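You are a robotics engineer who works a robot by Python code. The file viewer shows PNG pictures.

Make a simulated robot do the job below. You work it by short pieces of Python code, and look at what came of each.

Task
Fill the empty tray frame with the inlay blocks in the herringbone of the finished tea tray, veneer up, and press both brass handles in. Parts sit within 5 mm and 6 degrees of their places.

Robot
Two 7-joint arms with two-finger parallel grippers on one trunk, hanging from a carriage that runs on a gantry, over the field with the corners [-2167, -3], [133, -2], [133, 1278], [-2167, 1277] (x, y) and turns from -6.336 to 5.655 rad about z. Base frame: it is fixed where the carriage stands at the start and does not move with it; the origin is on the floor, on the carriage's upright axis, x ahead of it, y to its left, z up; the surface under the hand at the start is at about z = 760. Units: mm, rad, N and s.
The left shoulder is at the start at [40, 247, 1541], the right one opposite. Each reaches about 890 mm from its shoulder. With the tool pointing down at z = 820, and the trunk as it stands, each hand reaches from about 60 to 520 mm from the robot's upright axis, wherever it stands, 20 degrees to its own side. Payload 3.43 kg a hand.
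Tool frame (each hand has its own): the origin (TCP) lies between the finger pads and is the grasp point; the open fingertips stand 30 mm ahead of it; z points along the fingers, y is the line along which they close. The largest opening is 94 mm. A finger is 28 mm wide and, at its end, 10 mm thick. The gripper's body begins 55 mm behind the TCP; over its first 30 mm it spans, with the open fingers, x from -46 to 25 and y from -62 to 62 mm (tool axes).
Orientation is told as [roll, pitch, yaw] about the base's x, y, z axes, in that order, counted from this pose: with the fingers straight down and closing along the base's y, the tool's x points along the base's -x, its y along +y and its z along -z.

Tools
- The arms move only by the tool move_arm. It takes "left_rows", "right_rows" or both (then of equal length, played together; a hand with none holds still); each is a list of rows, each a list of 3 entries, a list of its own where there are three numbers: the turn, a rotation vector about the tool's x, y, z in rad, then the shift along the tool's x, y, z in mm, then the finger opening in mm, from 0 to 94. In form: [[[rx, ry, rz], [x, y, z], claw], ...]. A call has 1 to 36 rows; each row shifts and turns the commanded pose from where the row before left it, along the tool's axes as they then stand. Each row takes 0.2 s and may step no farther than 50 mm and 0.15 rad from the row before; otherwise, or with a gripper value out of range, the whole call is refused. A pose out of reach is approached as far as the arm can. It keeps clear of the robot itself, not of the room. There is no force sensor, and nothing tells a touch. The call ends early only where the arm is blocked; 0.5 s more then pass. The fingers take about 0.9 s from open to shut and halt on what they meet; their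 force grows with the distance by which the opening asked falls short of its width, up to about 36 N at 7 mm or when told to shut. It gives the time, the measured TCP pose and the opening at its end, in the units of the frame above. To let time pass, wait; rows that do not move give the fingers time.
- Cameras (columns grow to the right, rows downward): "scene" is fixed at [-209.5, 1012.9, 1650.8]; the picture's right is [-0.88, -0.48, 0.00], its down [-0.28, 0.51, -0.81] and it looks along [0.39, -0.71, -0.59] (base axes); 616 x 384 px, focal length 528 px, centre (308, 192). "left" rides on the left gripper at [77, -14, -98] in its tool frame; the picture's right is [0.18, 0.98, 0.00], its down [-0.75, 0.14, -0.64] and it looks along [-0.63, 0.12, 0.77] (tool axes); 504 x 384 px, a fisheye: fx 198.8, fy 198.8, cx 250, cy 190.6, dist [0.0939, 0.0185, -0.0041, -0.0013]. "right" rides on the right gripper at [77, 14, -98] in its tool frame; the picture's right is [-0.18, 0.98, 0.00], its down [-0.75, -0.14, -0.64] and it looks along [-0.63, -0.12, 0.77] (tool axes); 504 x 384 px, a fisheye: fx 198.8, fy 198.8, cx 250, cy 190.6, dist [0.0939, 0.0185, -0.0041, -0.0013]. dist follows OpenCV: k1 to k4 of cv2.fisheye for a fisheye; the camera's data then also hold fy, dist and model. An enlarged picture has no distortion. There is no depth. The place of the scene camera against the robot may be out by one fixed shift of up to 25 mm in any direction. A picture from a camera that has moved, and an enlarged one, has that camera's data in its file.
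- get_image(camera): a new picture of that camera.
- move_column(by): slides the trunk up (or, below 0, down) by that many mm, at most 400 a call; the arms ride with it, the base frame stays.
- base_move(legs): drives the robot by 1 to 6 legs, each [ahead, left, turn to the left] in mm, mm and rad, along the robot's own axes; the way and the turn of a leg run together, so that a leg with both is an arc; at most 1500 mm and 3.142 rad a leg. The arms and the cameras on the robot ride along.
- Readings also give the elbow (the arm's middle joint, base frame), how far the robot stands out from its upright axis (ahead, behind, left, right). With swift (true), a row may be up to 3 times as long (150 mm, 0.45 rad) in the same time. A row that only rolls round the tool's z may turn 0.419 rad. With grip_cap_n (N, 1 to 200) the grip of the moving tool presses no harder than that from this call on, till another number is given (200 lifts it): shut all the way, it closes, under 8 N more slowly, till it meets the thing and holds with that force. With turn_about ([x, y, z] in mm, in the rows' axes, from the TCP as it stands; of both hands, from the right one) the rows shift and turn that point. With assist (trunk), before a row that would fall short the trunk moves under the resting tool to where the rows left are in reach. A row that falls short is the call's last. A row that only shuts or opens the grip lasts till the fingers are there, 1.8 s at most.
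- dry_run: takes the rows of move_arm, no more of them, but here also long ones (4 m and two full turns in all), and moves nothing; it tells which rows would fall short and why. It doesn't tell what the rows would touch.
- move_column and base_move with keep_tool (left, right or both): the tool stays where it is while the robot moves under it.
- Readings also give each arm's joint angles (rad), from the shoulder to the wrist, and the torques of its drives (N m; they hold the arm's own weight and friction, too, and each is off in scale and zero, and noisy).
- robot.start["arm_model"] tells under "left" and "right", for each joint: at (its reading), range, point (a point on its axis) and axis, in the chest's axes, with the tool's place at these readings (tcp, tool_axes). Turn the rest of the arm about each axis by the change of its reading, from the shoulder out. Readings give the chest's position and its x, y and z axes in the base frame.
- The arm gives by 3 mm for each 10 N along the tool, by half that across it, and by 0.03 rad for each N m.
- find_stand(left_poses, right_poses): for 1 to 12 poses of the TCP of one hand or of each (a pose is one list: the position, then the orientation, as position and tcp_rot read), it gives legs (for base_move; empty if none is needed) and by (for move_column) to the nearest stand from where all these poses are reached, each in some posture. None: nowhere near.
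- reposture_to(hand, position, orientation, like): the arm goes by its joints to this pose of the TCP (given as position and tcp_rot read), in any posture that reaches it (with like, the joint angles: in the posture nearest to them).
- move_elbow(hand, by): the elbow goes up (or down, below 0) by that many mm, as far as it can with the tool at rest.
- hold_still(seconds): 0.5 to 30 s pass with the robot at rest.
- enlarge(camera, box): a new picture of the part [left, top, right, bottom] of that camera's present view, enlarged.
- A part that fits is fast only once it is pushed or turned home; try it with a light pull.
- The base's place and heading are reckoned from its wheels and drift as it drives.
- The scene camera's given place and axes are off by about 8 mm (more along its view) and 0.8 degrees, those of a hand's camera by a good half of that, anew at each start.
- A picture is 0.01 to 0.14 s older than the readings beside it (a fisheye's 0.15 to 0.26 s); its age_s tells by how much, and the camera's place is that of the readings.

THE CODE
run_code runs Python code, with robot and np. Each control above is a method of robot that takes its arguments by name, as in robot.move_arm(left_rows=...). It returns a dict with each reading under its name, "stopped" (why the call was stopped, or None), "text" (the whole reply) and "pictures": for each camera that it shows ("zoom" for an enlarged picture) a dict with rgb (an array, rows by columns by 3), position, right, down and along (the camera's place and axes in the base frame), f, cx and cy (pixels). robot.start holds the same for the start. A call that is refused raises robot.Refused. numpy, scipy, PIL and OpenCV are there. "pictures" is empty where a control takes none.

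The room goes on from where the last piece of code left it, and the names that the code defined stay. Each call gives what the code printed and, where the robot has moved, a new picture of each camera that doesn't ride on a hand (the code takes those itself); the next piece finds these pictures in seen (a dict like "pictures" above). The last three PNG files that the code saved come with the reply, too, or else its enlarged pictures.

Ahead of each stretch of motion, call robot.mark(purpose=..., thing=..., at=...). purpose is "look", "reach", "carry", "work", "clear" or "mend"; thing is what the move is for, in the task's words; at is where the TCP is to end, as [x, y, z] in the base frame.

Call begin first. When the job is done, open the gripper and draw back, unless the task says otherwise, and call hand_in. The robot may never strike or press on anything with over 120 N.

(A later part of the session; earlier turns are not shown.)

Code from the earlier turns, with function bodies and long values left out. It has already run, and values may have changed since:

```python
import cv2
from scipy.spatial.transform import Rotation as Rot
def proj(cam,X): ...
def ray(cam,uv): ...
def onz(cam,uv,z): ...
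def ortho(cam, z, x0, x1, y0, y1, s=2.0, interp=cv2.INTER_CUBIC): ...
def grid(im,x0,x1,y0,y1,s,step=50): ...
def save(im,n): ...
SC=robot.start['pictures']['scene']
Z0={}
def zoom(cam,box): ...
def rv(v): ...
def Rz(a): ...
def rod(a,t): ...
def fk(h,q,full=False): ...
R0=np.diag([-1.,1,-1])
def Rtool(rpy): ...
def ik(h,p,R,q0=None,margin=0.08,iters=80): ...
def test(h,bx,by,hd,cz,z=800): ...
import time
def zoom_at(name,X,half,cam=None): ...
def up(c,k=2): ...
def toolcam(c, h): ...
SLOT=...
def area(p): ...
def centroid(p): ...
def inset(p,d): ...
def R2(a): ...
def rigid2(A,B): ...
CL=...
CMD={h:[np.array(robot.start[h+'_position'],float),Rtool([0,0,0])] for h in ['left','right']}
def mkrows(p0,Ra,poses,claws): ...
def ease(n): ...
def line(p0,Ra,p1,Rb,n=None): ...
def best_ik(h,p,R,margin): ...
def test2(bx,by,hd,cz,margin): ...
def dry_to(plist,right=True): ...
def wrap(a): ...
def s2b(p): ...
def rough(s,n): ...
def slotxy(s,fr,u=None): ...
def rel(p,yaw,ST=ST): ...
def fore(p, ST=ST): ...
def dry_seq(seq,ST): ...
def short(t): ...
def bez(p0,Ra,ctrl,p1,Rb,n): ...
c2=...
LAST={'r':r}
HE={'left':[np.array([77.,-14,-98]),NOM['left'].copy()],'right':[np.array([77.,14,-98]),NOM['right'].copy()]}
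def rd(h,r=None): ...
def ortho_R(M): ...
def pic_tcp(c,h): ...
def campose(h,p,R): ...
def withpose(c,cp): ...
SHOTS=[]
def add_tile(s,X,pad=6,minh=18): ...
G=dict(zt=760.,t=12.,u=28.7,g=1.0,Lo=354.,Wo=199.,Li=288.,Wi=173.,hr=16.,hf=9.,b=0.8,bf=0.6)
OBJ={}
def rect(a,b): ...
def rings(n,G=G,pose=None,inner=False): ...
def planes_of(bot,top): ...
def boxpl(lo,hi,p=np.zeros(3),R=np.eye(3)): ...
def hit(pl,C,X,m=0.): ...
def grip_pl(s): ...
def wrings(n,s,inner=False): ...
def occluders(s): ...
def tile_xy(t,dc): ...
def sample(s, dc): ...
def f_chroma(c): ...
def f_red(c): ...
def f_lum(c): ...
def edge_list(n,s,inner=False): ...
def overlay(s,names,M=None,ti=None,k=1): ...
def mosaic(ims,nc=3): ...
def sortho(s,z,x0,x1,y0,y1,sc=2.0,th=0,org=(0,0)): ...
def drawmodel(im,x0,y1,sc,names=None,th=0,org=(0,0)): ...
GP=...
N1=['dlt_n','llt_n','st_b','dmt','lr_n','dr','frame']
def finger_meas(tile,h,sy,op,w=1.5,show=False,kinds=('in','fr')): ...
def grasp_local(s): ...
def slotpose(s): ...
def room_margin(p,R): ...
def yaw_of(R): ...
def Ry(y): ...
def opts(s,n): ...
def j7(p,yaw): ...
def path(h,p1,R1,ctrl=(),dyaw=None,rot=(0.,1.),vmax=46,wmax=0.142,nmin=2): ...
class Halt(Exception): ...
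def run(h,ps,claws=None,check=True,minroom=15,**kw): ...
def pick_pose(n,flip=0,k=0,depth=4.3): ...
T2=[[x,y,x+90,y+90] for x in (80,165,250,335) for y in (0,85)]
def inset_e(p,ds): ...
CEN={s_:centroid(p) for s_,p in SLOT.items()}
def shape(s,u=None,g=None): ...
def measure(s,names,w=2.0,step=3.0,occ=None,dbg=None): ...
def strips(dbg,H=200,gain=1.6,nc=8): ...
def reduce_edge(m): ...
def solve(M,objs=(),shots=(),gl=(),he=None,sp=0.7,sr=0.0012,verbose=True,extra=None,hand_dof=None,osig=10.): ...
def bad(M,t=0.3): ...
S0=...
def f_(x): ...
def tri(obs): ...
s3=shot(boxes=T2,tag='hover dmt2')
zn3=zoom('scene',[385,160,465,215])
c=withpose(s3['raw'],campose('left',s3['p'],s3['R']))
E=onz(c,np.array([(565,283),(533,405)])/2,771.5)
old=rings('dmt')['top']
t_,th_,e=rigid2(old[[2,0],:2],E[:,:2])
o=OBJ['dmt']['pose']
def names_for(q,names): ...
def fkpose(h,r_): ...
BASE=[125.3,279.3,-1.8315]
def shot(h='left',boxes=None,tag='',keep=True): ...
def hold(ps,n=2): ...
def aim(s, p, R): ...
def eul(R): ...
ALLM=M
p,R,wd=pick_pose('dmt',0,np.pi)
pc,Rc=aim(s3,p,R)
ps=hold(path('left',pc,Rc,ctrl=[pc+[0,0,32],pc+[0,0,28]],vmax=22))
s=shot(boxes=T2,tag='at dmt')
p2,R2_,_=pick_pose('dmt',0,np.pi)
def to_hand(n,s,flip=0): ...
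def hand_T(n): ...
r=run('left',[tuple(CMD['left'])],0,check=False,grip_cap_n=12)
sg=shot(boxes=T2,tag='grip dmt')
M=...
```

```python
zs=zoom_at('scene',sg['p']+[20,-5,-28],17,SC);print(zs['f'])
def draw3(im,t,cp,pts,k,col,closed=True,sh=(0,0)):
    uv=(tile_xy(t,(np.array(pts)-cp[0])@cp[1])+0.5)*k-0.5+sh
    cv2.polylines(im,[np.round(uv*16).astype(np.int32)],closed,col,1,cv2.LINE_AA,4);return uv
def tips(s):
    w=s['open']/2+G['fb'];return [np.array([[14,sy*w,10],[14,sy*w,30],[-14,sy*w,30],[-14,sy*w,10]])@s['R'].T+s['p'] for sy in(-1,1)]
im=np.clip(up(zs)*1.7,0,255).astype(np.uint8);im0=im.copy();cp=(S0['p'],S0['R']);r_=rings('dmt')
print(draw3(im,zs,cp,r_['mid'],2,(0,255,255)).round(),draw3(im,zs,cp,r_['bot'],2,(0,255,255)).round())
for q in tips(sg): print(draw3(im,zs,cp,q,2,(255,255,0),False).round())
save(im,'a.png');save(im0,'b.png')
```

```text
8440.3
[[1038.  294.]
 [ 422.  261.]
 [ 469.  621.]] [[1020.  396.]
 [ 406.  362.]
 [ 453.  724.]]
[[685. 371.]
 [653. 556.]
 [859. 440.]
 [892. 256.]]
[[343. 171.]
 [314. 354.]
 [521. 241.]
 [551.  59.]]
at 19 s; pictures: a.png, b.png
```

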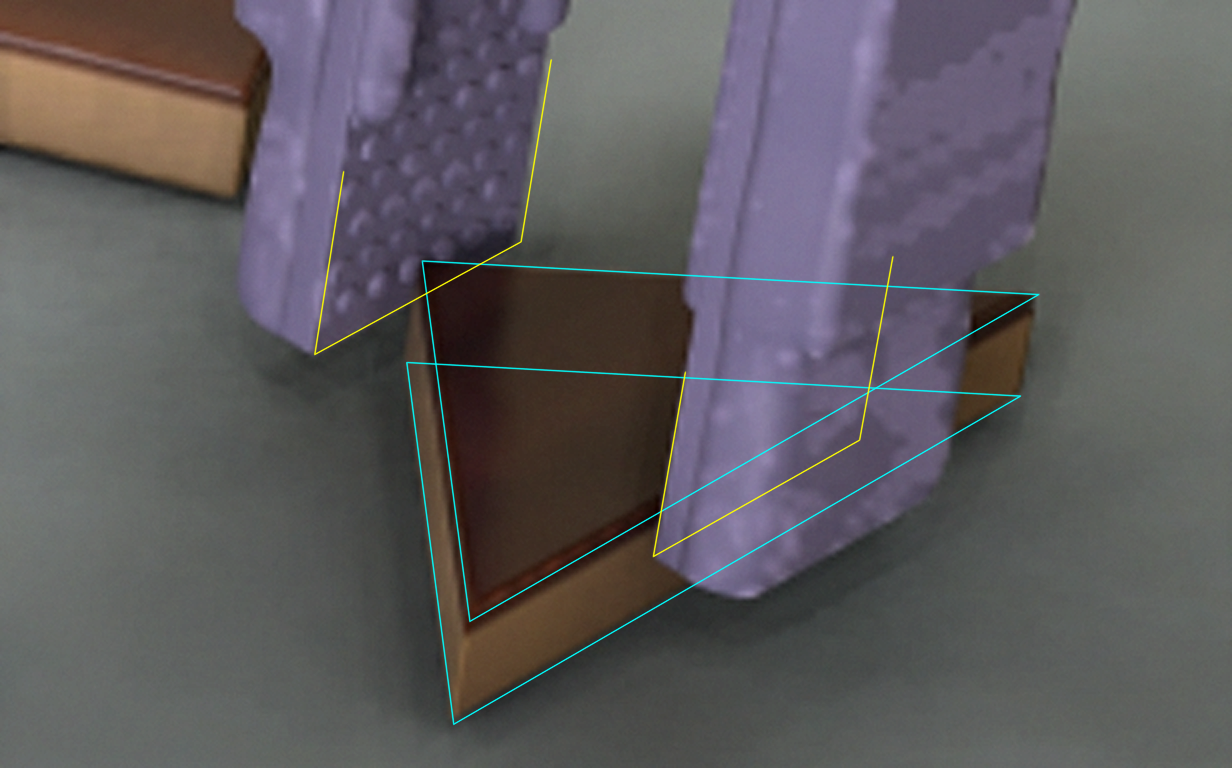

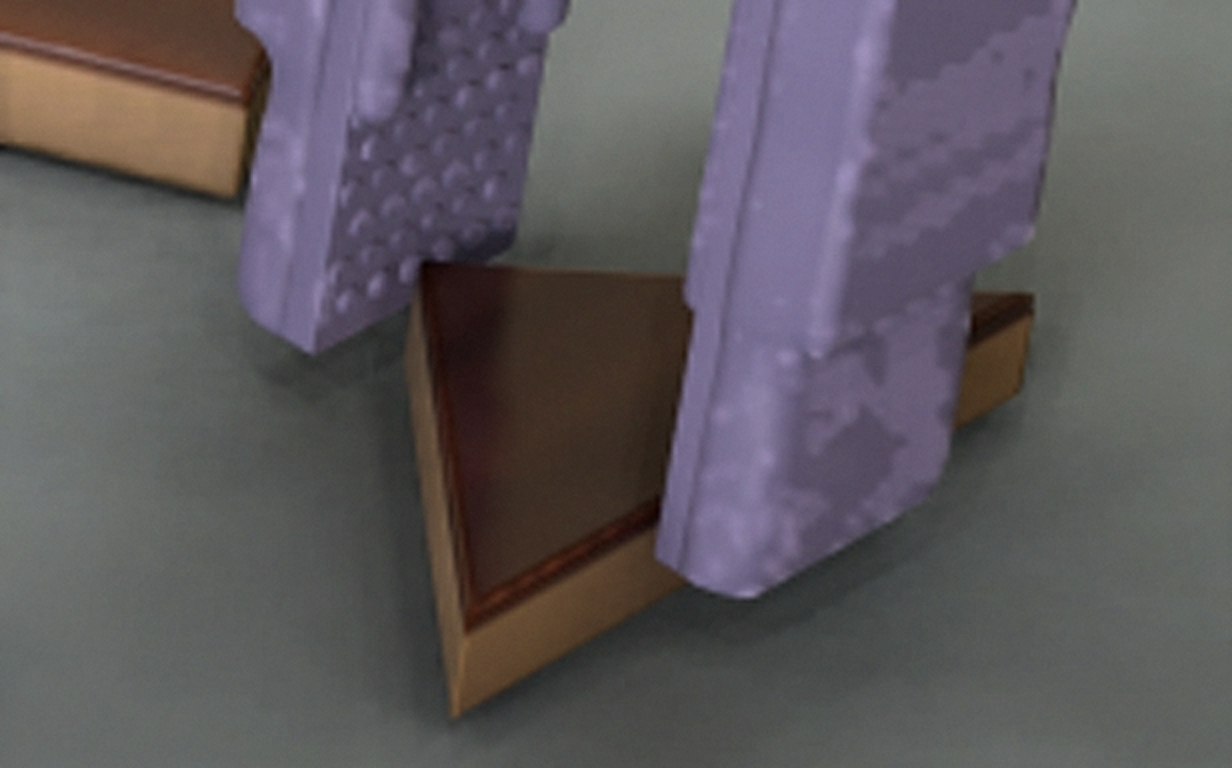

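```python
to_hand('dmt',sg);print(OBJ['dmt']['pose'].round(3))
def place_pose(n,zbot,off=(0,0,0),slot=None):
    sp=slotpose(slot or OBJ[n]['slot']);th=OBJ['frame']['pose'][2];xy=sp[:2]+R2(th)@np.array(off[:2],float);t,Rh=hand_T(n)
    R=Rz(sp[2]+off[2])@Rh.T;return np.r_[xy,zbot+G['t']]-R@t,R
def block_in_world(n,s):
    t,Rh=hand_T(n);Rw=s['R']@Rh;return s['p']+s['R']@t,Rw
def slot_err(n,s):
    X,Rw=block_in_world(n,s);sp=slotpose(OBJ[n]['slot']);th=sp[2]
    return np.r_[R2(-th)@(X[:2]-sp[:2]),X[2]-G['t']-G['zt']-G['hf']].round(2),np.degrees(Rot.from_matrix(Rz(-th)@Rw).as_euler('xyz')).round(2)
ZH=lambda: G['zt']+G['hf']+G['t']+3.5
p,R=place_pose('dmt',ZH());print(p,eul(R))
pf,_=place_pose('dmt',G['zt']+G['hf'])
robot.mark(purpose='carry',thing='inlay block (dark corner triangle)',at=pf.tolist())
p0=CMD['left'][0]
ps=hold(path('left',p,R,ctrl=[p0+[0,0,45],p0+[0,0,55],p+[0,0,35],p+[0,0,30]],dyaw=np.radians(-116),rot=(0.06,0.92)),3)
r=run('left',ps);print(len(ps),r['t'],r['left_gripper_width'],r['left_joint angles'])
T3=[[x,y,x+90,y+90] for x in (50,335) for y in (40,125)]+[[x,0,x+80,70] for x in (110,180,250,320)]+[[x,y,x+60,y+60] for x in (135,190,245,300) for y in (60,115,170)]
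t0=time.time();s=shot(boxes=T3,tag='hover D4');print(time.time()-t0)
save(up(s['raw']),'a.png')
print(np.round(s['ps'],1),slot_err('dmt',s))
f=OBJ['frame']['pose'];bx=(-200,120,-120,120)
save(drawmodel(sortho(s,G['zt']+G['hr'],*bx,4,f[2],f[:2]),bx[0],bx[3],4,['frame'],f[2],f[:2]),'b.png')
```

```text
[ 3.1100e-01 -6.4290e+00 -2.3520e+00  2.4792e+01 -5.0000e-03 -5.0000e-03]
[298.03771206  -2.89688182 820.66018823] [  0.26   0.31 129.6 ]
21 22.9 38.2 [-0.457, 0.284, -0.054, 1.916, -1.014, -1.3, -1.009]
20.7783944606781
[[294.8  -1.1 821. ]
 [296.   -2.3 819. ]
 [295.2  -2.8 819.9]] (array([-2.84,  0.67, 14.84]), array([0.18, 0.1 , 0.28]))
at 23 s; pictures: scene, a.png, b.png
```

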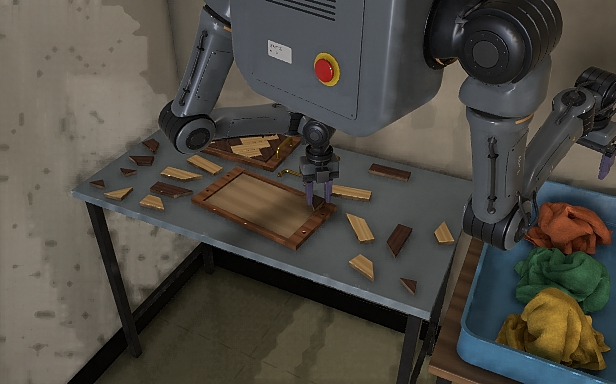

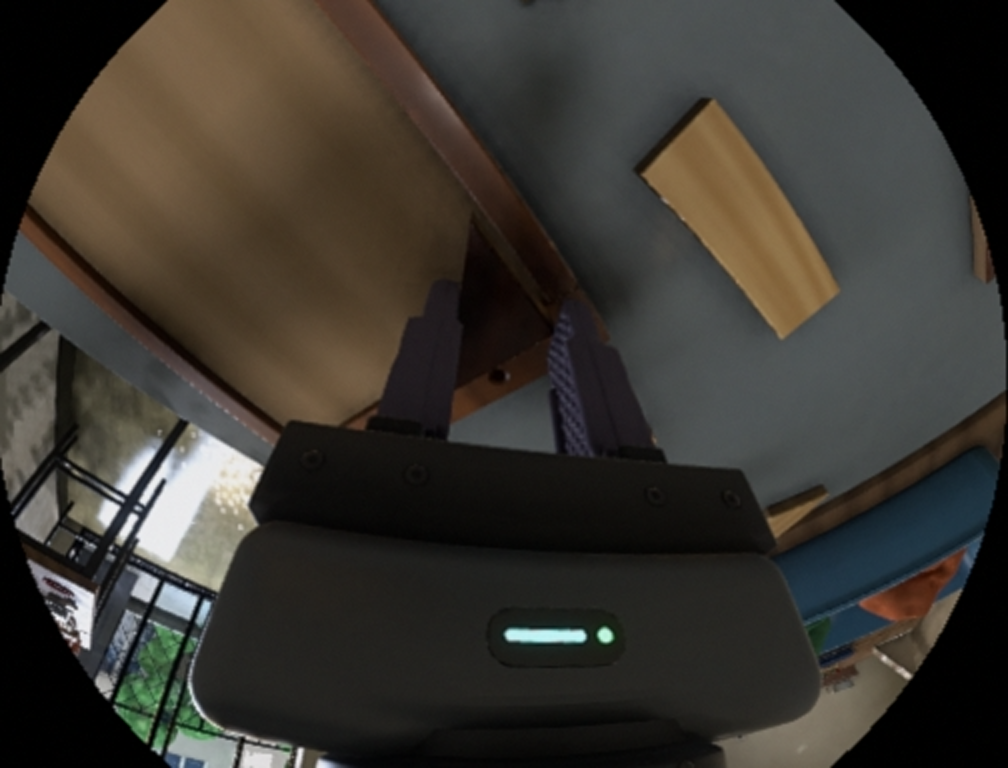

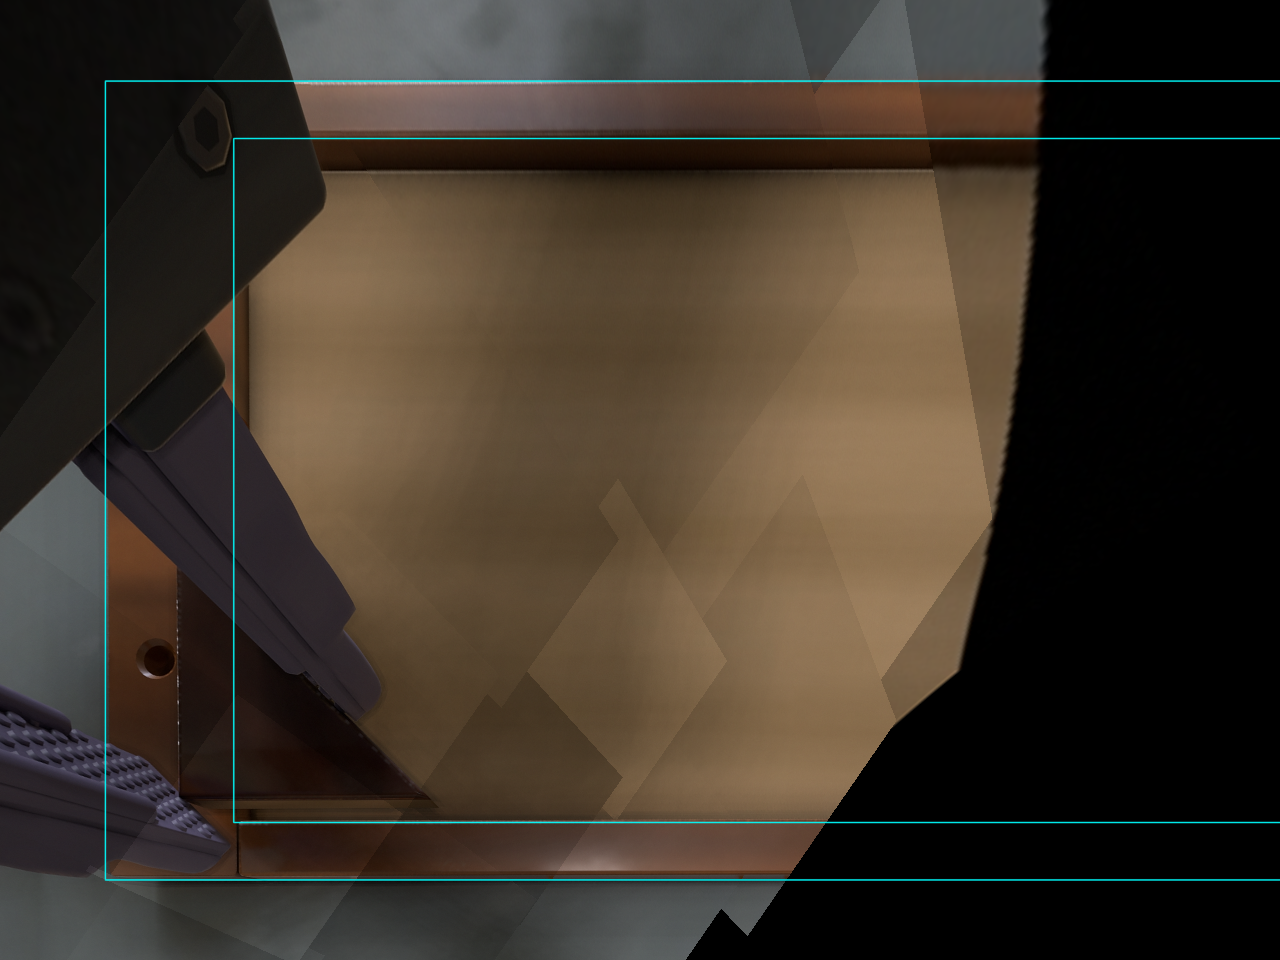

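```python
ALLM=[m for m in ALLM if m['n']!='dmt']
N1=['dlt_n','llt_n','st_b','lr_n','dr','frame']
q=SHOTS[-3];ALLM+=measure(q,N1,w=1.2)
GLS=['zt','g','gr','Lo','Li','Wo','Wi','hr','hf','fb','fx']
def used(M): 
    o=[]
    for m in M:
        if not any(m['s'] is q for q in o): o.append(m['s'])
    return o
for w in (3,1.5,1.2):
    dbg=[];M=measure(s,N1,w=w,dbg=dbg);solve(ALLM+M,N1,used(ALLM+M),GLS,'left')
print(bad(M,0.2),OBJ['frame']['pose'])
Mh=measure(s,['dmt'],w=1.5,dbg=dbg);print(OBJ['dmt']['pose'].round(3));solve(Mh,['dmt'],hand_dof=[0,1,2]);print(OBJ['dmt']['pose'].round(3))
print(s['p'],s['p0'],s['cmd'][0],slot_err('dmt',s))
save(strips(dbg,200,2.0),'a.png')
```

```text
edges 80 of 80 median |e| 0.056 max 1.78
{'zt': (759.78, 0.7), 'g': (1.19, 0.07), 'gr': (0.45, 0.1), 'Lo': (347.67, 0.76), 'Li': (283.66, 0.62), 'Wo': (195.86, 0.5), 'Wi': (170.77, 0.48), 'hr': (16.17, 0.35), 'hf': (8.82, 0.34), 'fb': (0.5, 0.19), 'fx': (14.01, 0.27)}
HE [ 1.91 -3.5  -4.84] [-0.28  0.25  0.43] sd [0.3746 0.1883 0.59   0.0009 0.0012 0.0012]
edges 80 of 80 median |e| 0.054 max 1.73
{'zt': (759.79, 0.7), 'g': (1.18, 0.07), 'gr': (0.45, 0.1), 'Lo': (347.69, 0.76), 'Li': (283.65, 0.62), 'Wo': (195.86, 0.5), 'Wi': (170.65, 0.48), 'hr': (16.15, 0.35), 'hf': (8.83, 0.34), 'fb': (0.51, 0.19), 'fx': (14.02, 0.27)}
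HE [ 1.95 -3.5  -4.85] [-0.28  0.25  0.43] sd [0.3741 0.1881 0.5898 0.0009 0.0012 0.0012]
edges 80 of 80 median |e| 0.054 max 1.73
{'zt': (759.8, 0.7), 'g': (1.18, 0.07), 'gr': (0.45, 0.1), 'Lo': (347.68, 0.76), 'Li': (283.65, 0.62), 'Wo': (195.85, 0.5), 'Wi': (170.64, 0.48), 'hr': (16.15, 0.35), 'hf': (8.82, 0.34), 'fb': (0.51, 0.19), 'fx': (14.02, 0.27)}
HE [ 1.94 -3.5  -4.84] [-0.28  0.25  0.43] sd [0.3739 0.1879 0.5898 0.0009 0.0012 0.0012]
[] [ 4.31435250e+02  5.57387969e+01 -8.91545691e-02]
[ 3.1100e-01 -6.4290e+00 -2.3520e+00  2.4792e+01 -5.0000e-03 -5.0000e-03]
edges 3 of 3 median |e| 0.037 max 0.11
[ 4.2400e-01 -6.5590e+00 -2.3520e+00  2.4792e+01 -5.0000e-03 -5.0000e-03]
[294.73671237  -2.28806241 820.17012122] [295.32659086  -2.07532811 819.99202352] [298.03771206  -2.89688182 820.66018823] (array([-3.53,  0.23, 14.73]), array([0.11, 0.13, 0.17]))
at 23 s; pictures: a.png
```

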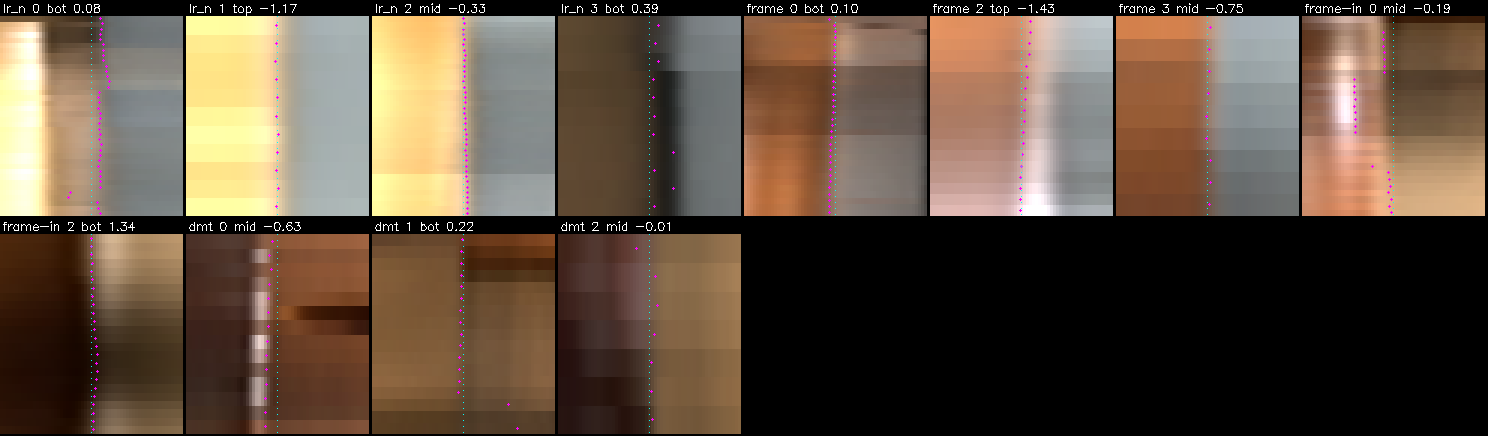

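```python
f=OBJ['frame']['pose'];zr_=G['zt']+G['hr'];ims=[]
for q,bx in ((s,(-110,-80,-104,-78)),(s,(-60,-30,70,104)),(SHOTS[1],(-110,-80,-104,-78)),(s,(-178,-130,-104,-60))):
    sc=16 if bx[0]>-170 else 12
    im=np.clip(sortho(q,zr_,*bx,sc,f[2],f[:2])*1.8,0,255).astype(np.uint8)
    for y in range(int(bx[2])+1,int(bx[3])):
        v=int((bx[3]-y)*sc);cv2.line(im,(0,v),(14 if y%2==0 else 6,v),(0,255,255),1)
        if y%2==0: cv2.putText(im,str(y),(16,v+4),0,0.4,(0,255,255),1)
    C=campose('left',q['p'],q['R'])[0];print(R2(-f[2])@(C[:2]-f[:2]),C[2]-zr_)
    ims.append(im)
save(mosaic(ims,2),'a.png');print(bad(ALLM,0.4))
```

```text
[ -62.66821243 -112.98095349] 147.1691404731896
[ -62.66821243 -112.98095349] 147.1691404731896
[-141.38941097  -99.88628958] 221.0651458749719
[ -62.66821243 -112.98095349] 147.1691404731896
[('start', 'frame', False, 0, 'mid', [1.65, 1.72]), ('low', 'frame', False, 0, 'bot', [1.61, 1.73])]
at 23 s; pictures: a.png
```

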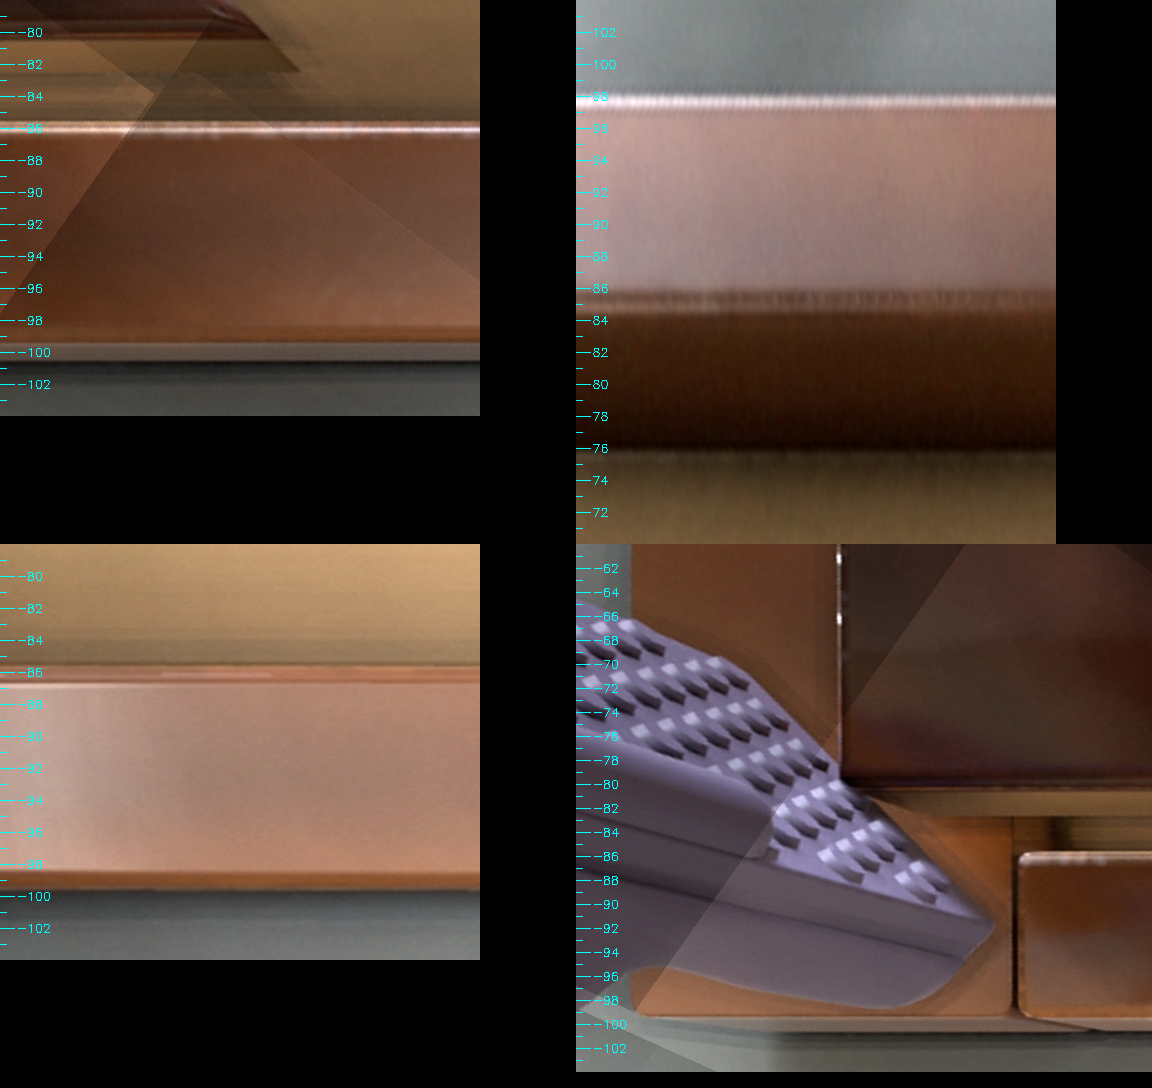

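```python
G.update(bf=0.8,Wo=198.6,Wi=170.6)
_measure=measure
def measure(s,names,**k):
    return [m for m in _measure(s,names,**k) if not (m['n']=='frame' and m['lv']=='bot' and 0.03<m['slope']<0.3)]
tie=lambda: np.array([(G['Wo']-G['Wi']-28)/0.05,(G['Lo']-G['Li']-64)/0.2,((G['Li']-10*G['u'])-(G['Wi']-6*G['u']))/0.1])
for w in (1.5,1.2):
    M=measure(s,N1,w=w);solve(ALLM+M,N1,used(ALLM+M),GLS,'left',extra=tie)
print(bad(ALLM+M,0.3),OBJ['frame']['pose'])
ALLM+=M
Mh=measure(s,['dmt'],w=1.0);solve(Mh,['dmt'],hand_dof=[0,1,2]);print(OBJ['dmt']['pose'].round(3))
print(s['p'],s['p0'],s['cmd'][0],slot_err('dmt',s))
```

```text
edges 79 of 79 median |e| 0.054 max 0.37
{'zt': (759.74, 0.69), 'g': (1.16, 0.07), 'gr': (0.36, 0.1), 'Lo': (346.97, 0.47), 'Li': (282.84, 0.42), 'Wo': (197.75, 0.42), 'Wi': (169.73, 0.42), 'hr': (16.77, 0.28), 'hf': (9.81, 0.3), 'fb': (0.5, 0.19), 'fx': (13.98, 0.27)}
HE [ 1.76 -3.35 -4.93] [-0.22  0.31  0.44] sd [0.3628 0.1701 0.5903 0.0008 0.0011 0.0012]
edges 79 of 79 median |e| 0.053 max 0.37
{'zt': (759.75, 0.69), 'g': (1.17, 0.07), 'gr': (0.36, 0.1), 'Lo': (346.96, 0.47), 'Li': (282.84, 0.42), 'Wo': (197.74, 0.42), 'Wi': (169.72, 0.42), 'hr': (16.77, 0.27), 'hf': (9.81, 0.3), 'fb': (0.5, 0.19), 'fx': (13.98, 0.27)}
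HE [ 1.75 -3.35 -4.93] [-0.22  0.31  0.44] sd [0.3624 0.1699 0.5903 0.0008 0.0011 0.0012]
[('start', 'llt_n', False, 0, 'bot', [-0.36, -0.01]), ('low', 'dlt_n', False, 2, 'bot', [-0.25, 0.31]), ('low', 'dlt_n', False, 3, 'bot', [-0.33, -0.16]), ('low', 'st_b', False, 2, 'mid', [-0.37, 0.32]), ('hover dmt2', 'st_b', False, 0, 'bot', [-0.32, 0.21]), ('hover D4', 'frame', False, 2, 'top', [-0.06, -0.31])] [ 4.31163938e+02  5.51682665e+01 -9.00624815e-02]
edges 3 of 3 median |e| 0.075 max 0.22
[ 4.0600e-01 -6.6610e+00 -2.3540e+00  2.4792e+01 -5.0000e-03 -5.0000e-03]
[294.6664564   -2.21819174 820.30029394] [295.32659086  -2.07532811 819.99202352] [298.03771206  -2.89688182 820.66018823] (array([-3.27,  0.87, 13.93]), array([0.13, 0.13, 0.15]))
at 23 s; pictures: none, as the robot has not moved
```

```python
def tiles_place():
    return [[x,y,x+100,y+100] for x in (45,330) for y in (70,)]+[[x,0,x+90,75] for x in (115,205,295)]+[[x,y,x+75,y+75] for x in (130,200,270) for y in (65,135)]
def locate(s,names,ws=(2.5,1.2),dbg=None,v=True):
    for w in ws:
        M=measure(s,names,w=w,dbg=dbg if w==ws[-1] else None);SD=solve(M,[],[s],verbose=v and w==ws[-1])
    s['sd']=np.array([SD[('s',0,j)] for j in range(6)]);return M
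p,R=place_pose('dmt',G['zt']+G['hr']+2.0,off=(0.4,0.4,0));pc,Rc=aim(s,p,R)
print('cmd step',pc-CMD['left'][0])
ps=hold(path('left',pc,Rc,vmax=5),2);r=run('left',ps,check=False);print(len(ps),r['t'],r['left_joint angles'])
s1=shot(boxes=tiles_place(),tag='low D4');M=locate(s1,N1)
print('moved',s1['p']-s['p'],'err',s1['p']-s1['cmd'][0],slot_err('dmt',s1),s1['sd'].round(3),bad(M))
```

```text
cmd step [ 3.5479491  -0.72165749 -4.96622836]
4 24.0 [-0.457, 0.33, -0.089, 1.908, -0.963, -1.271, -1.018]
edges 8 of 8 median |e| 0.033 max 0.32
moved [ 4.66740381 -1.33944919 -4.76782482] err [-2.25180095  0.06089838 -0.16149075] (array([ 1.67, -0.27,  9.15]), array([-0.3 , -0.18, -0.31])) [0.123 0.056 0.082 0.001 0.001 0.001] [('low D4', 'frame', False, 2, 'top', [-0.07, -0.32]), ('low D4', 'frame', True, 2, 'bot', [-0.31, -0.09])]
at 24 s; pictures: scene, 279_zoom.png, 280_zoom.png, 281_zoom.png
```

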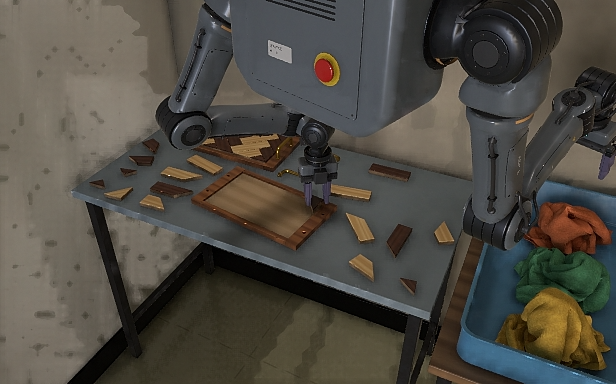

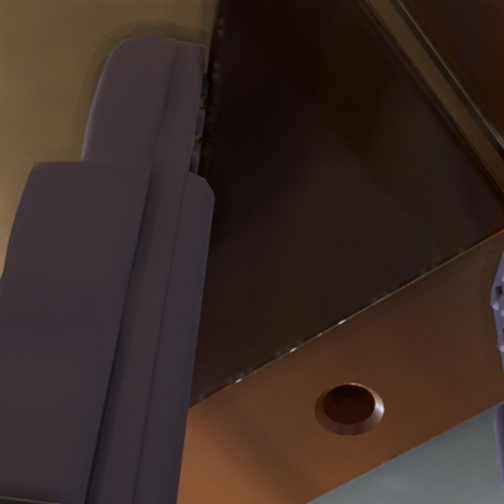

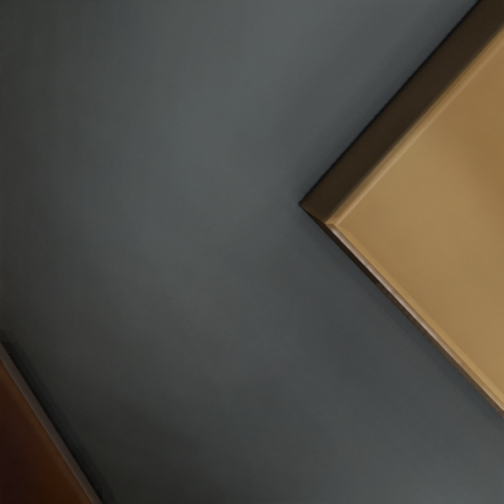

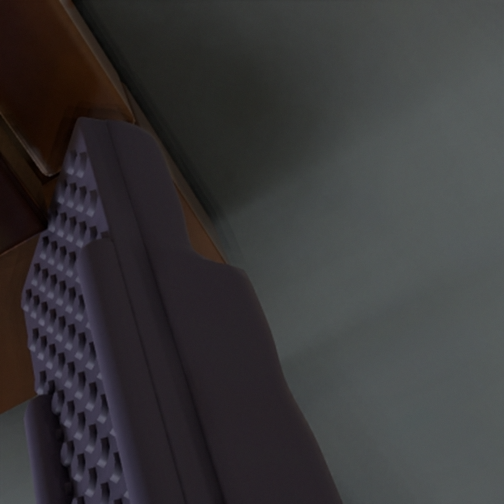

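```python
def show(s,n,name='a.png',sc=7,half=70):
    f=OBJ['frame']['pose'];c=(CEN[OBJ[n]['slot']]-[5,3])*G['u'];bx=(c[0]-half,c[0]+half,c[1]-half*0.75,c[1]+half*0.75)
    im=np.clip(sortho(s,G['zt']+G['hf']+G['t']-0.8,*bx,sc,f[2],f[:2])*1.5,0,255).astype(np.uint8);save(im,name)
p,R=place_pose('dmt',G['zt']+G['hr']+1.0,off=(0.5,0.5,0));pc,Rc=aim(s1,p,R)
Rc=CMD['left'][1]
print('cmd step',pc-CMD['left'][0])
ps=hold(path('left',pc,Rc,vmax=5),2);r=run('left',ps,check=False);print(len(ps),r['t'],r['left_joint angles'],r['chest position'])
s2=shot(boxes=tiles_place(),tag='low D4b');M=locate(s2,N1)
print('moved',s2['p']-s1['p'],'err',s2['p']-s2['cmd'][0],slot_err('dmt',s2),s2['sd'].round(3),bad(M))
show(s2,'dmt')
```

```text
cmd step [-1.01086592  0.70839234 -1.19840354]
4 24.8 [-0.456, 0.335, -0.099, 1.904, -0.951, -1.267, -1.019] [125.1, 279.5, 1405.3]
edges 8 of 8 median |e| 0.032 max 0.32
moved [-1.02077201  0.48627941 -1.2051249 ] err [-2.26170704 -0.16121456 -0.16821212] (array([0.61, 0.14, 7.95]), array([-0.27, -0.18, -0.28])) [0.122 0.055 0.081 0.001 0.001 0.001] [('low D4b', 'frame', False, 2, 'top', [-0.1, -0.31]), ('low D4b', 'frame', True, 2, 'bot', [-0.32, -0.09])]
at 25 s; pictures: scene, a.png
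```

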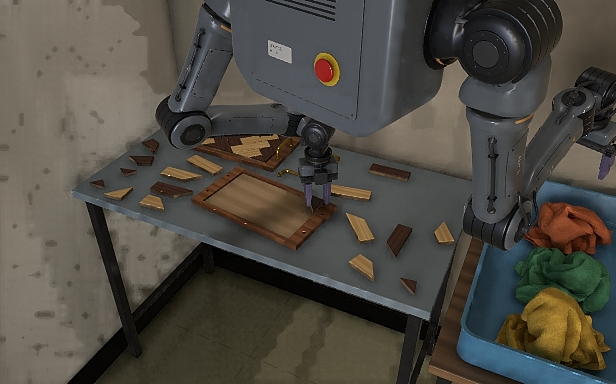

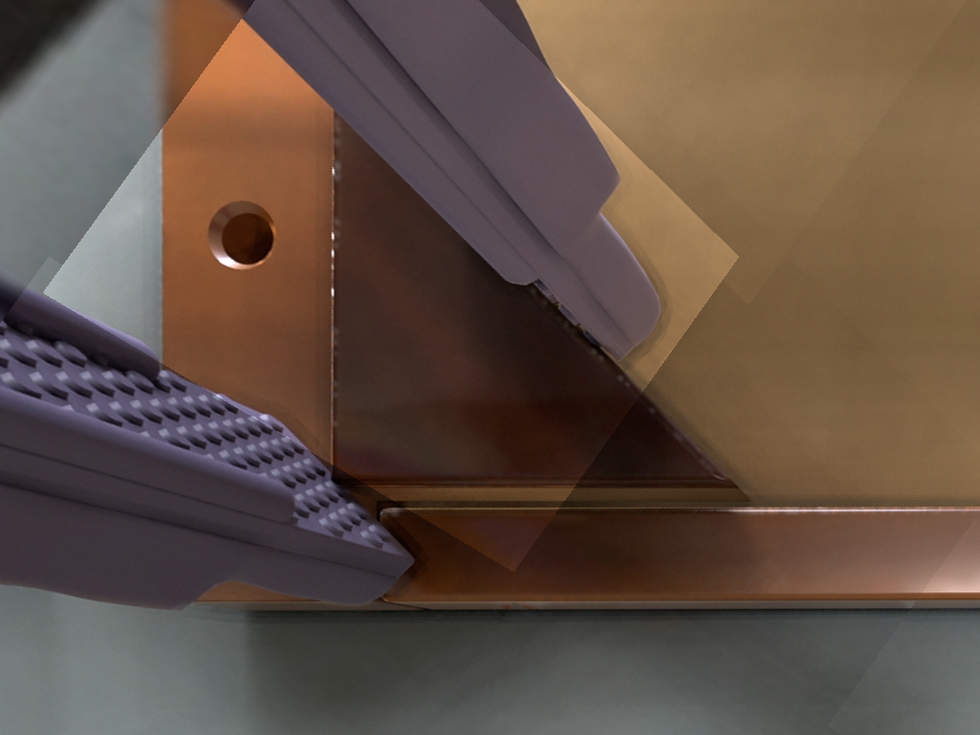

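```python
p,R=place_pose('dmt',G['zt']+G['hf']+0.8,off=(0.4,0.35,0));pc,_=aim(s2,p,R)
print('cmd step',pc-CMD['left'][0])
ps=hold(path('left',pc,CMD['left'][1],vmax=3),2);r=run('left',ps,check=False);print(len(ps),r['t'])
s3=shot(boxes=tiles_place(),tag='in D4');M=locate(s3,N1)
print('moved',s3['p']-s2['p'],'err',s3['p']-s3['cmd'][0],slot_err('dmt',s3),s3['sd'].round(3),bad(M))
q0=OBJ['dmt']['pose'].copy();Mh=measure(s3,['dmt'],w=1.0);solve(Mh,['dmt'],hand_dof=[0,1,2]);print((OBJ['dmt']['pose']-q0).round(3))
show(s3,'dmt')
```

```text
cmd step [-0.10317974  0.08171494 -7.15413727]
5 25.9
edges 7 of 7 median |e| 0.041 max 0.3
moved [ 0.36037666  0.06223077 -6.87843133] err [-1.79815063 -0.18069873  0.10749382] (array([0.96, 0.22, 1.07]), array([-0.29, -0.18, -0.29])) [0.15  0.056 0.081 0.001 0.001 0.001] []
edges 2 of 2 median |e| 0.084 max 0.15
[0.501 0.454 0.002 0.    0.    0.   ]
at 26 s; pictures: scene, a.png
```

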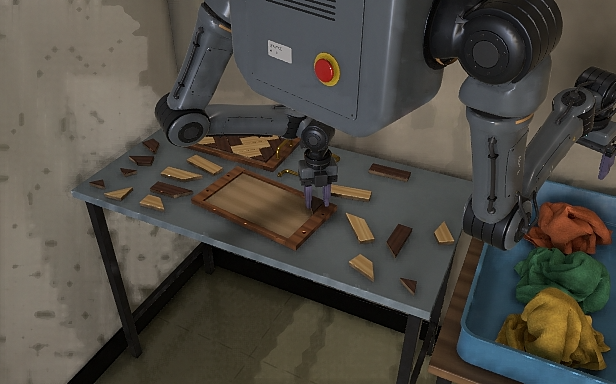

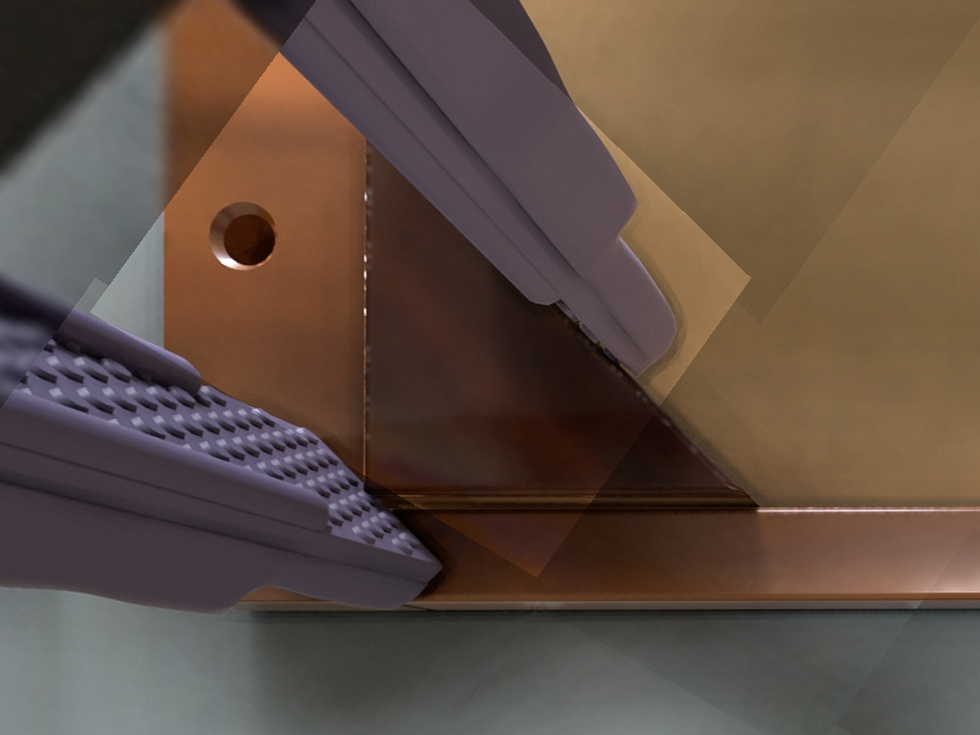

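```python
OBJ['dmt']['pose']=q0.copy()
def to_frame(n,s):
    X,Rw=block_in_world(n,s);OBJ[n]['pose']=np.r_[X[:2],np.arctan2(Rw[1,0],Rw[0,0])];OBJ[n]['on']='frame'
def lies(n):
    sp=slotpose(OBJ[n]['slot']);o=OBJ[n]['pose'];return np.r_[R2(-sp[2])@(o[:2]-sp[:2]),np.degrees(wrap(o[2]-sp[2]))].round(2)
p,R=place_pose('dmt',G['zt']+G['hf']+0.6,off=(0.05,0.1,0));pc,_=aim(s3,p,R)
ps=hold(path('left',pc,CMD['left'][1],vmax=3),1);run('left',ps,check=False)
robot.mark(purpose='clear',thing='inlay block (dark corner triangle)',at=(pc+[0,0,25]).tolist())
r=run('left',[tuple(CMD['left'])],52,check=False);print(r['t'],r['left_gripper_width'])
s4=shot(boxes=tiles_place(),tag='rel D4');to_frame('dmt',s3);OBJ['dmt']['pose'][:2]=slotpose('D4')[:2]
M=locate(s4,N1);dbg=[]
for w in (2,1): Mb=measure(s4,['dmt'],w=w,dbg=dbg if w==1 else None);solve(Mb,['dmt'])
print(lies('dmt'),s4['p']-s4['cmd'][0]);show(s4,'dmt');save(strips(dbg,200,2.5),'b.png')
ALLM+=M
```

```text
27.7 51.9
edges 8 of 8 median |e| 0.023 max 0.28
edges 2 of 2 median |e| 0.038 max 0.04
edges 2 of 2 median |e| 0.033 max 0.05
[ 0.31  0.95 -0.14] [-1.23068873  0.61119456  0.15786497]
at 28 s; pictures: scene, a.png, b.png
```

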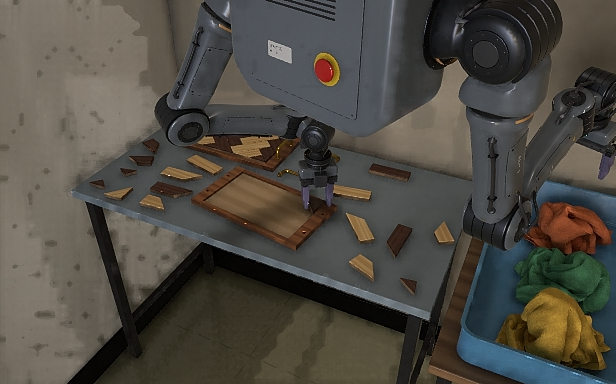

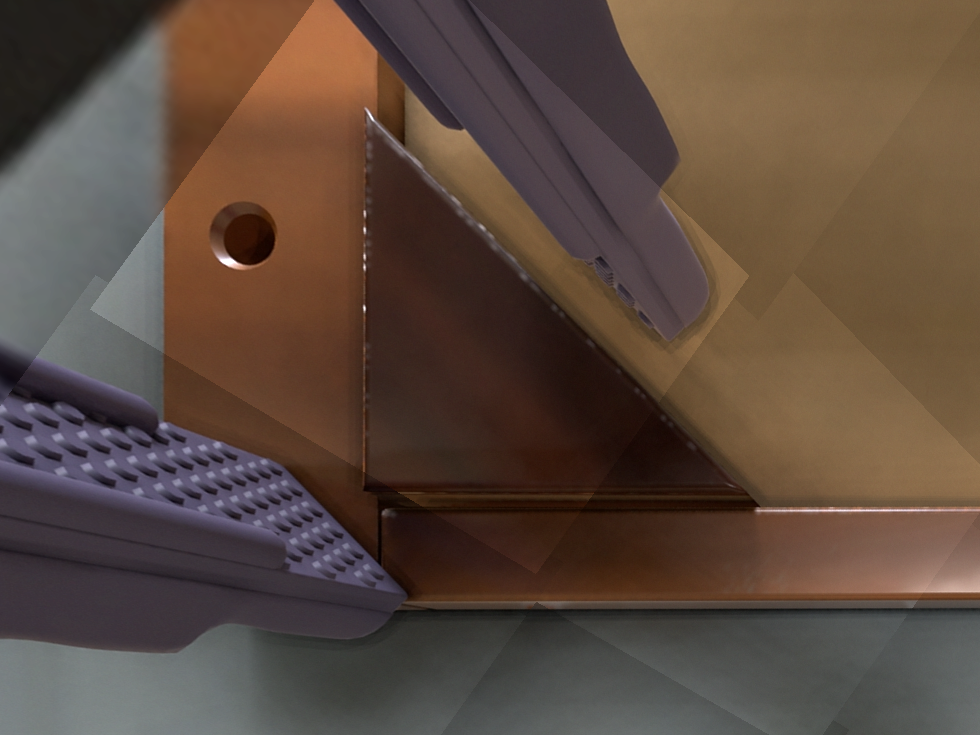

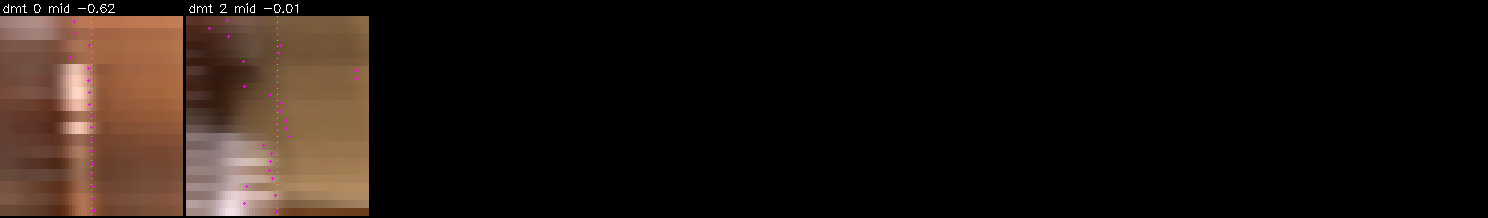

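```python
FAR=['ds2','ds1','t3','t2','lmt','st_f','dlt_f','llt_f','lr_f','st_a','t1']
for n in FAR:
    k,c=CL[n];X=onz(withpose(Z0[k],(S0['p'],S0['R'])),np.array(c)/2,G['zt']+11.6)[:,:2]
    if area(X)<0: X=X[::-1]
    best=[]
    for r_ in range(len(X)):
        t,th,e=rigid2(shape(OBJ[n]['slot']),np.roll(X,r_,0))
        if e<3.5: best.append((abs(wrap(th-OBJ[n]['pose'][2])),t,th,e))
    b=min(best,key=lambda a:a[0]);OBJ[n]['pose']=np.r_[b[1],b[2]];print(n,OBJ[n]['pose'].round(2),round(b[3],2))
c3=robot.get_image(camera='right')['pictures']['right']
save(np.hstack([up(c2,1.5),up(c3,1.5)]),'a.png')
g1=cv2.cvtColor(up(c2,3),cv2.COLOR_RGB2GRAY);g2=cv2.cvtColor(up(c3,3),cv2.COLOR_RGB2GRAY)
sift=cv2.SIFT_create(contrastThreshold=0.01);k1,d1=sift.detectAndCompute(g1,None);k2,d2=sift.detectAndCompute(g2,None)
for a,b in cv2.BFMatcher().knnMatch(d1,d2,k=2):
    if a.distance<0.7*b.distance:
        u1=np.array(k1[a.queryIdx].pt)/3;u2=np.array(k2[a.trainIdx].pt)/3
        if np.linalg.norm(u1-u2)<4 or u1[1]>140: continue
        e1,e2=ray(c2,u1),ray(c3,u2);t=np.linalg.lstsq(np.c_[e1,-e2],c3['position']-c2['position'],rcond=None)[0];X=c2['position']+t[0]*e1
        if np.linalg.norm(X-c3['position']-t[1]*e2)<4 and X[2]>780: print(X.round(),end=' ')
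```

```text
ds2 [ 9.0894e+02 -3.6230e+01  4.4000e-01] 1.65
ds1 [874.48  44.15  -1.88] 0.55
t3 [8.7040e+02 1.1572e+02 2.5000e-01] 0.5
t2 [8.9639e+02 1.9971e+02 1.3000e-01] 0.5
lmt [810.25 207.86  -3.  ] 1.11
st_f [701.13 193.48   2.48] 0.56
dlt_f [702.7  126.08  -2.25] 0.69
llt_f [726.93  51.64   2.46] 0.51
lr_f [693.46 -26.15  -0.97] 0.36
st_a [ 98.07 144.49  -1.11] 0.58
t1 [-20.32 150.51  -0.59] 0.26
[-503.  -28.  842.] [-492.  -95.  848.] [-518. -125.  844.] [-290.  -95.  801.] [-271. -117.  803.] [-304. -172.  873.] [-289. -159.  872.] [-255. -129.  810.] [-251. -132.  815.] [-273. -164.  866.] [-266. -165.  872.] [-280. -214.  845.] [-242. -166.  791.] [-267. -205.  835.] [-251. -193.  835.] [-251. -193.  835.] [-217. -135.  813.] [-264. -220.  846.] [-225. -158.  815.] [-212. -172.  807.] [-242. -229.  829.] [-138. -340.  834.] [-138. -340.  834.]
at 28 s; pictures: a.png
```

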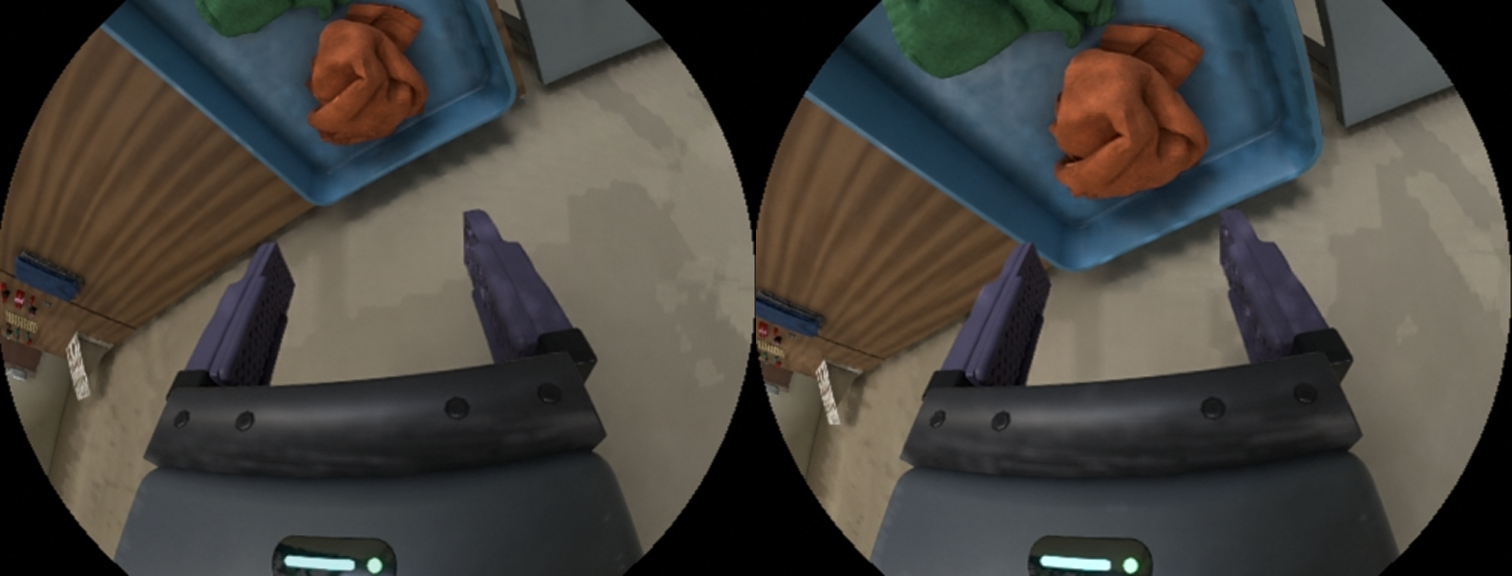

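```python
def drytxt(h,ps):
    return robot.dry_run(**{h+'_rows':mkrows(*CMD[h],ps,[60]*len(ps))})['text']
p,R,wd=pick_pose('ds2',0,0);print(p,eul(R),room_margin(p,R))
p0=CMD['left'][0]
for dz in (40,55,70):
    ph=p+[0,0,24+dz]
    ps=path('left',ph,R,ctrl=[p0+[0,0,60],p0+[30,0,70],ph+[-100,0,10]],dyaw=np.radians(212),rot=(0.04,1.0))
    print(dz,len(ps),min(room_margin(*a) for a in ps),drytxt('left',ps+[(p+[8,0,dz-3],R)]))
```

```text
[913.83185019 -40.35017406 797.44711661] [  0.     0.   -19.81] 32.78354693917265
40 29 32.78354693917265 left hand would fall short: row 30 (row 30: the arm is stretched; short by 17.0 mm and 0.0 rad; the last pose is in reach with the trunk moved by -150.0 mm; with assist the robot looks for a place from which the rows are in reach)
55 29 32.78354693917265 left hand would fall short: row 30 (row 30: the arm is stretched; short by 7.0 mm and 0.0 rad; the last pose is in reach with the trunk moved by -150.0 mm; with assist the robot looks for a place from which the rows are in reach)
70 29 32.78354693917265 every row is in reach
at 28 s; pictures: scene
```

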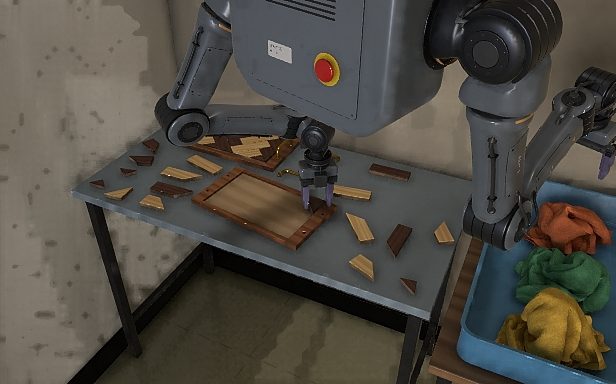

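```python
ph=p+[0,0,24+80]
ps=path('left',ph,R,ctrl=[p0+[0,0,60],p0+[30,0,70],ph+[-100,0,10]],dyaw=np.radians(212),rot=(0.04,1.0))
robot.mark(purpose='reach',thing='inlay block (short dark)',at=p.tolist())
cl=[52]*4+np.linspace(52,58,6).tolist()+[58]*(len(ps)-10)
r=run('left',ps,[52]*4+[58]*(len(ps)-4))
def column(by):
    r=robot.move_column(by=by);LAST['r']=r
    if r['stopped']: print(r['text']);raise Halt('column')
    for h in CMD: CMD[h][0]=CMD[h][0]+[0,0,by]
    return r
r=column(-80);print(r['t'],r['left_position'],r['left_joint angles'],r['chest position'])
def tiles_pick(s,n,others=True):
    X=rings(n)['mid'];X=np.vstack([X,rings(n)['bot']])
    if abs(area(SLOT[OBJ[n]['slot']]))>4:
        d=(X-s['p'])@s['R'][:,0];c=X.mean(0);ax=s['R'][:,0]
        for sg_ in (1,-1):
            Y=X-np.outer(np.where((d-d.mean())*sg_<0,d-d.mean(),0),ax);add_tile(s,Y,pad=9)
    else: add_tile(s,X,pad=12)
s=shot(boxes=[[x,y,x+120,y+120] for x in (70,190,310) for y in (0,110)],tag='hover ds2');tiles_pick(s,'ds2')
save(up(s['raw']),'a.png');save(overlay(s,['ds2'],ti=[6],k=2)[0],'b.png')
```

```text
38.0 [912.1, -38.5, 824.1] [0.213, 1.276, -1.126, 0.356, -0.843, 0.649, 2.3] [124.6, 278.8, 1325.4]
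at 38 s; pictures: scene, a.png, b.png
```

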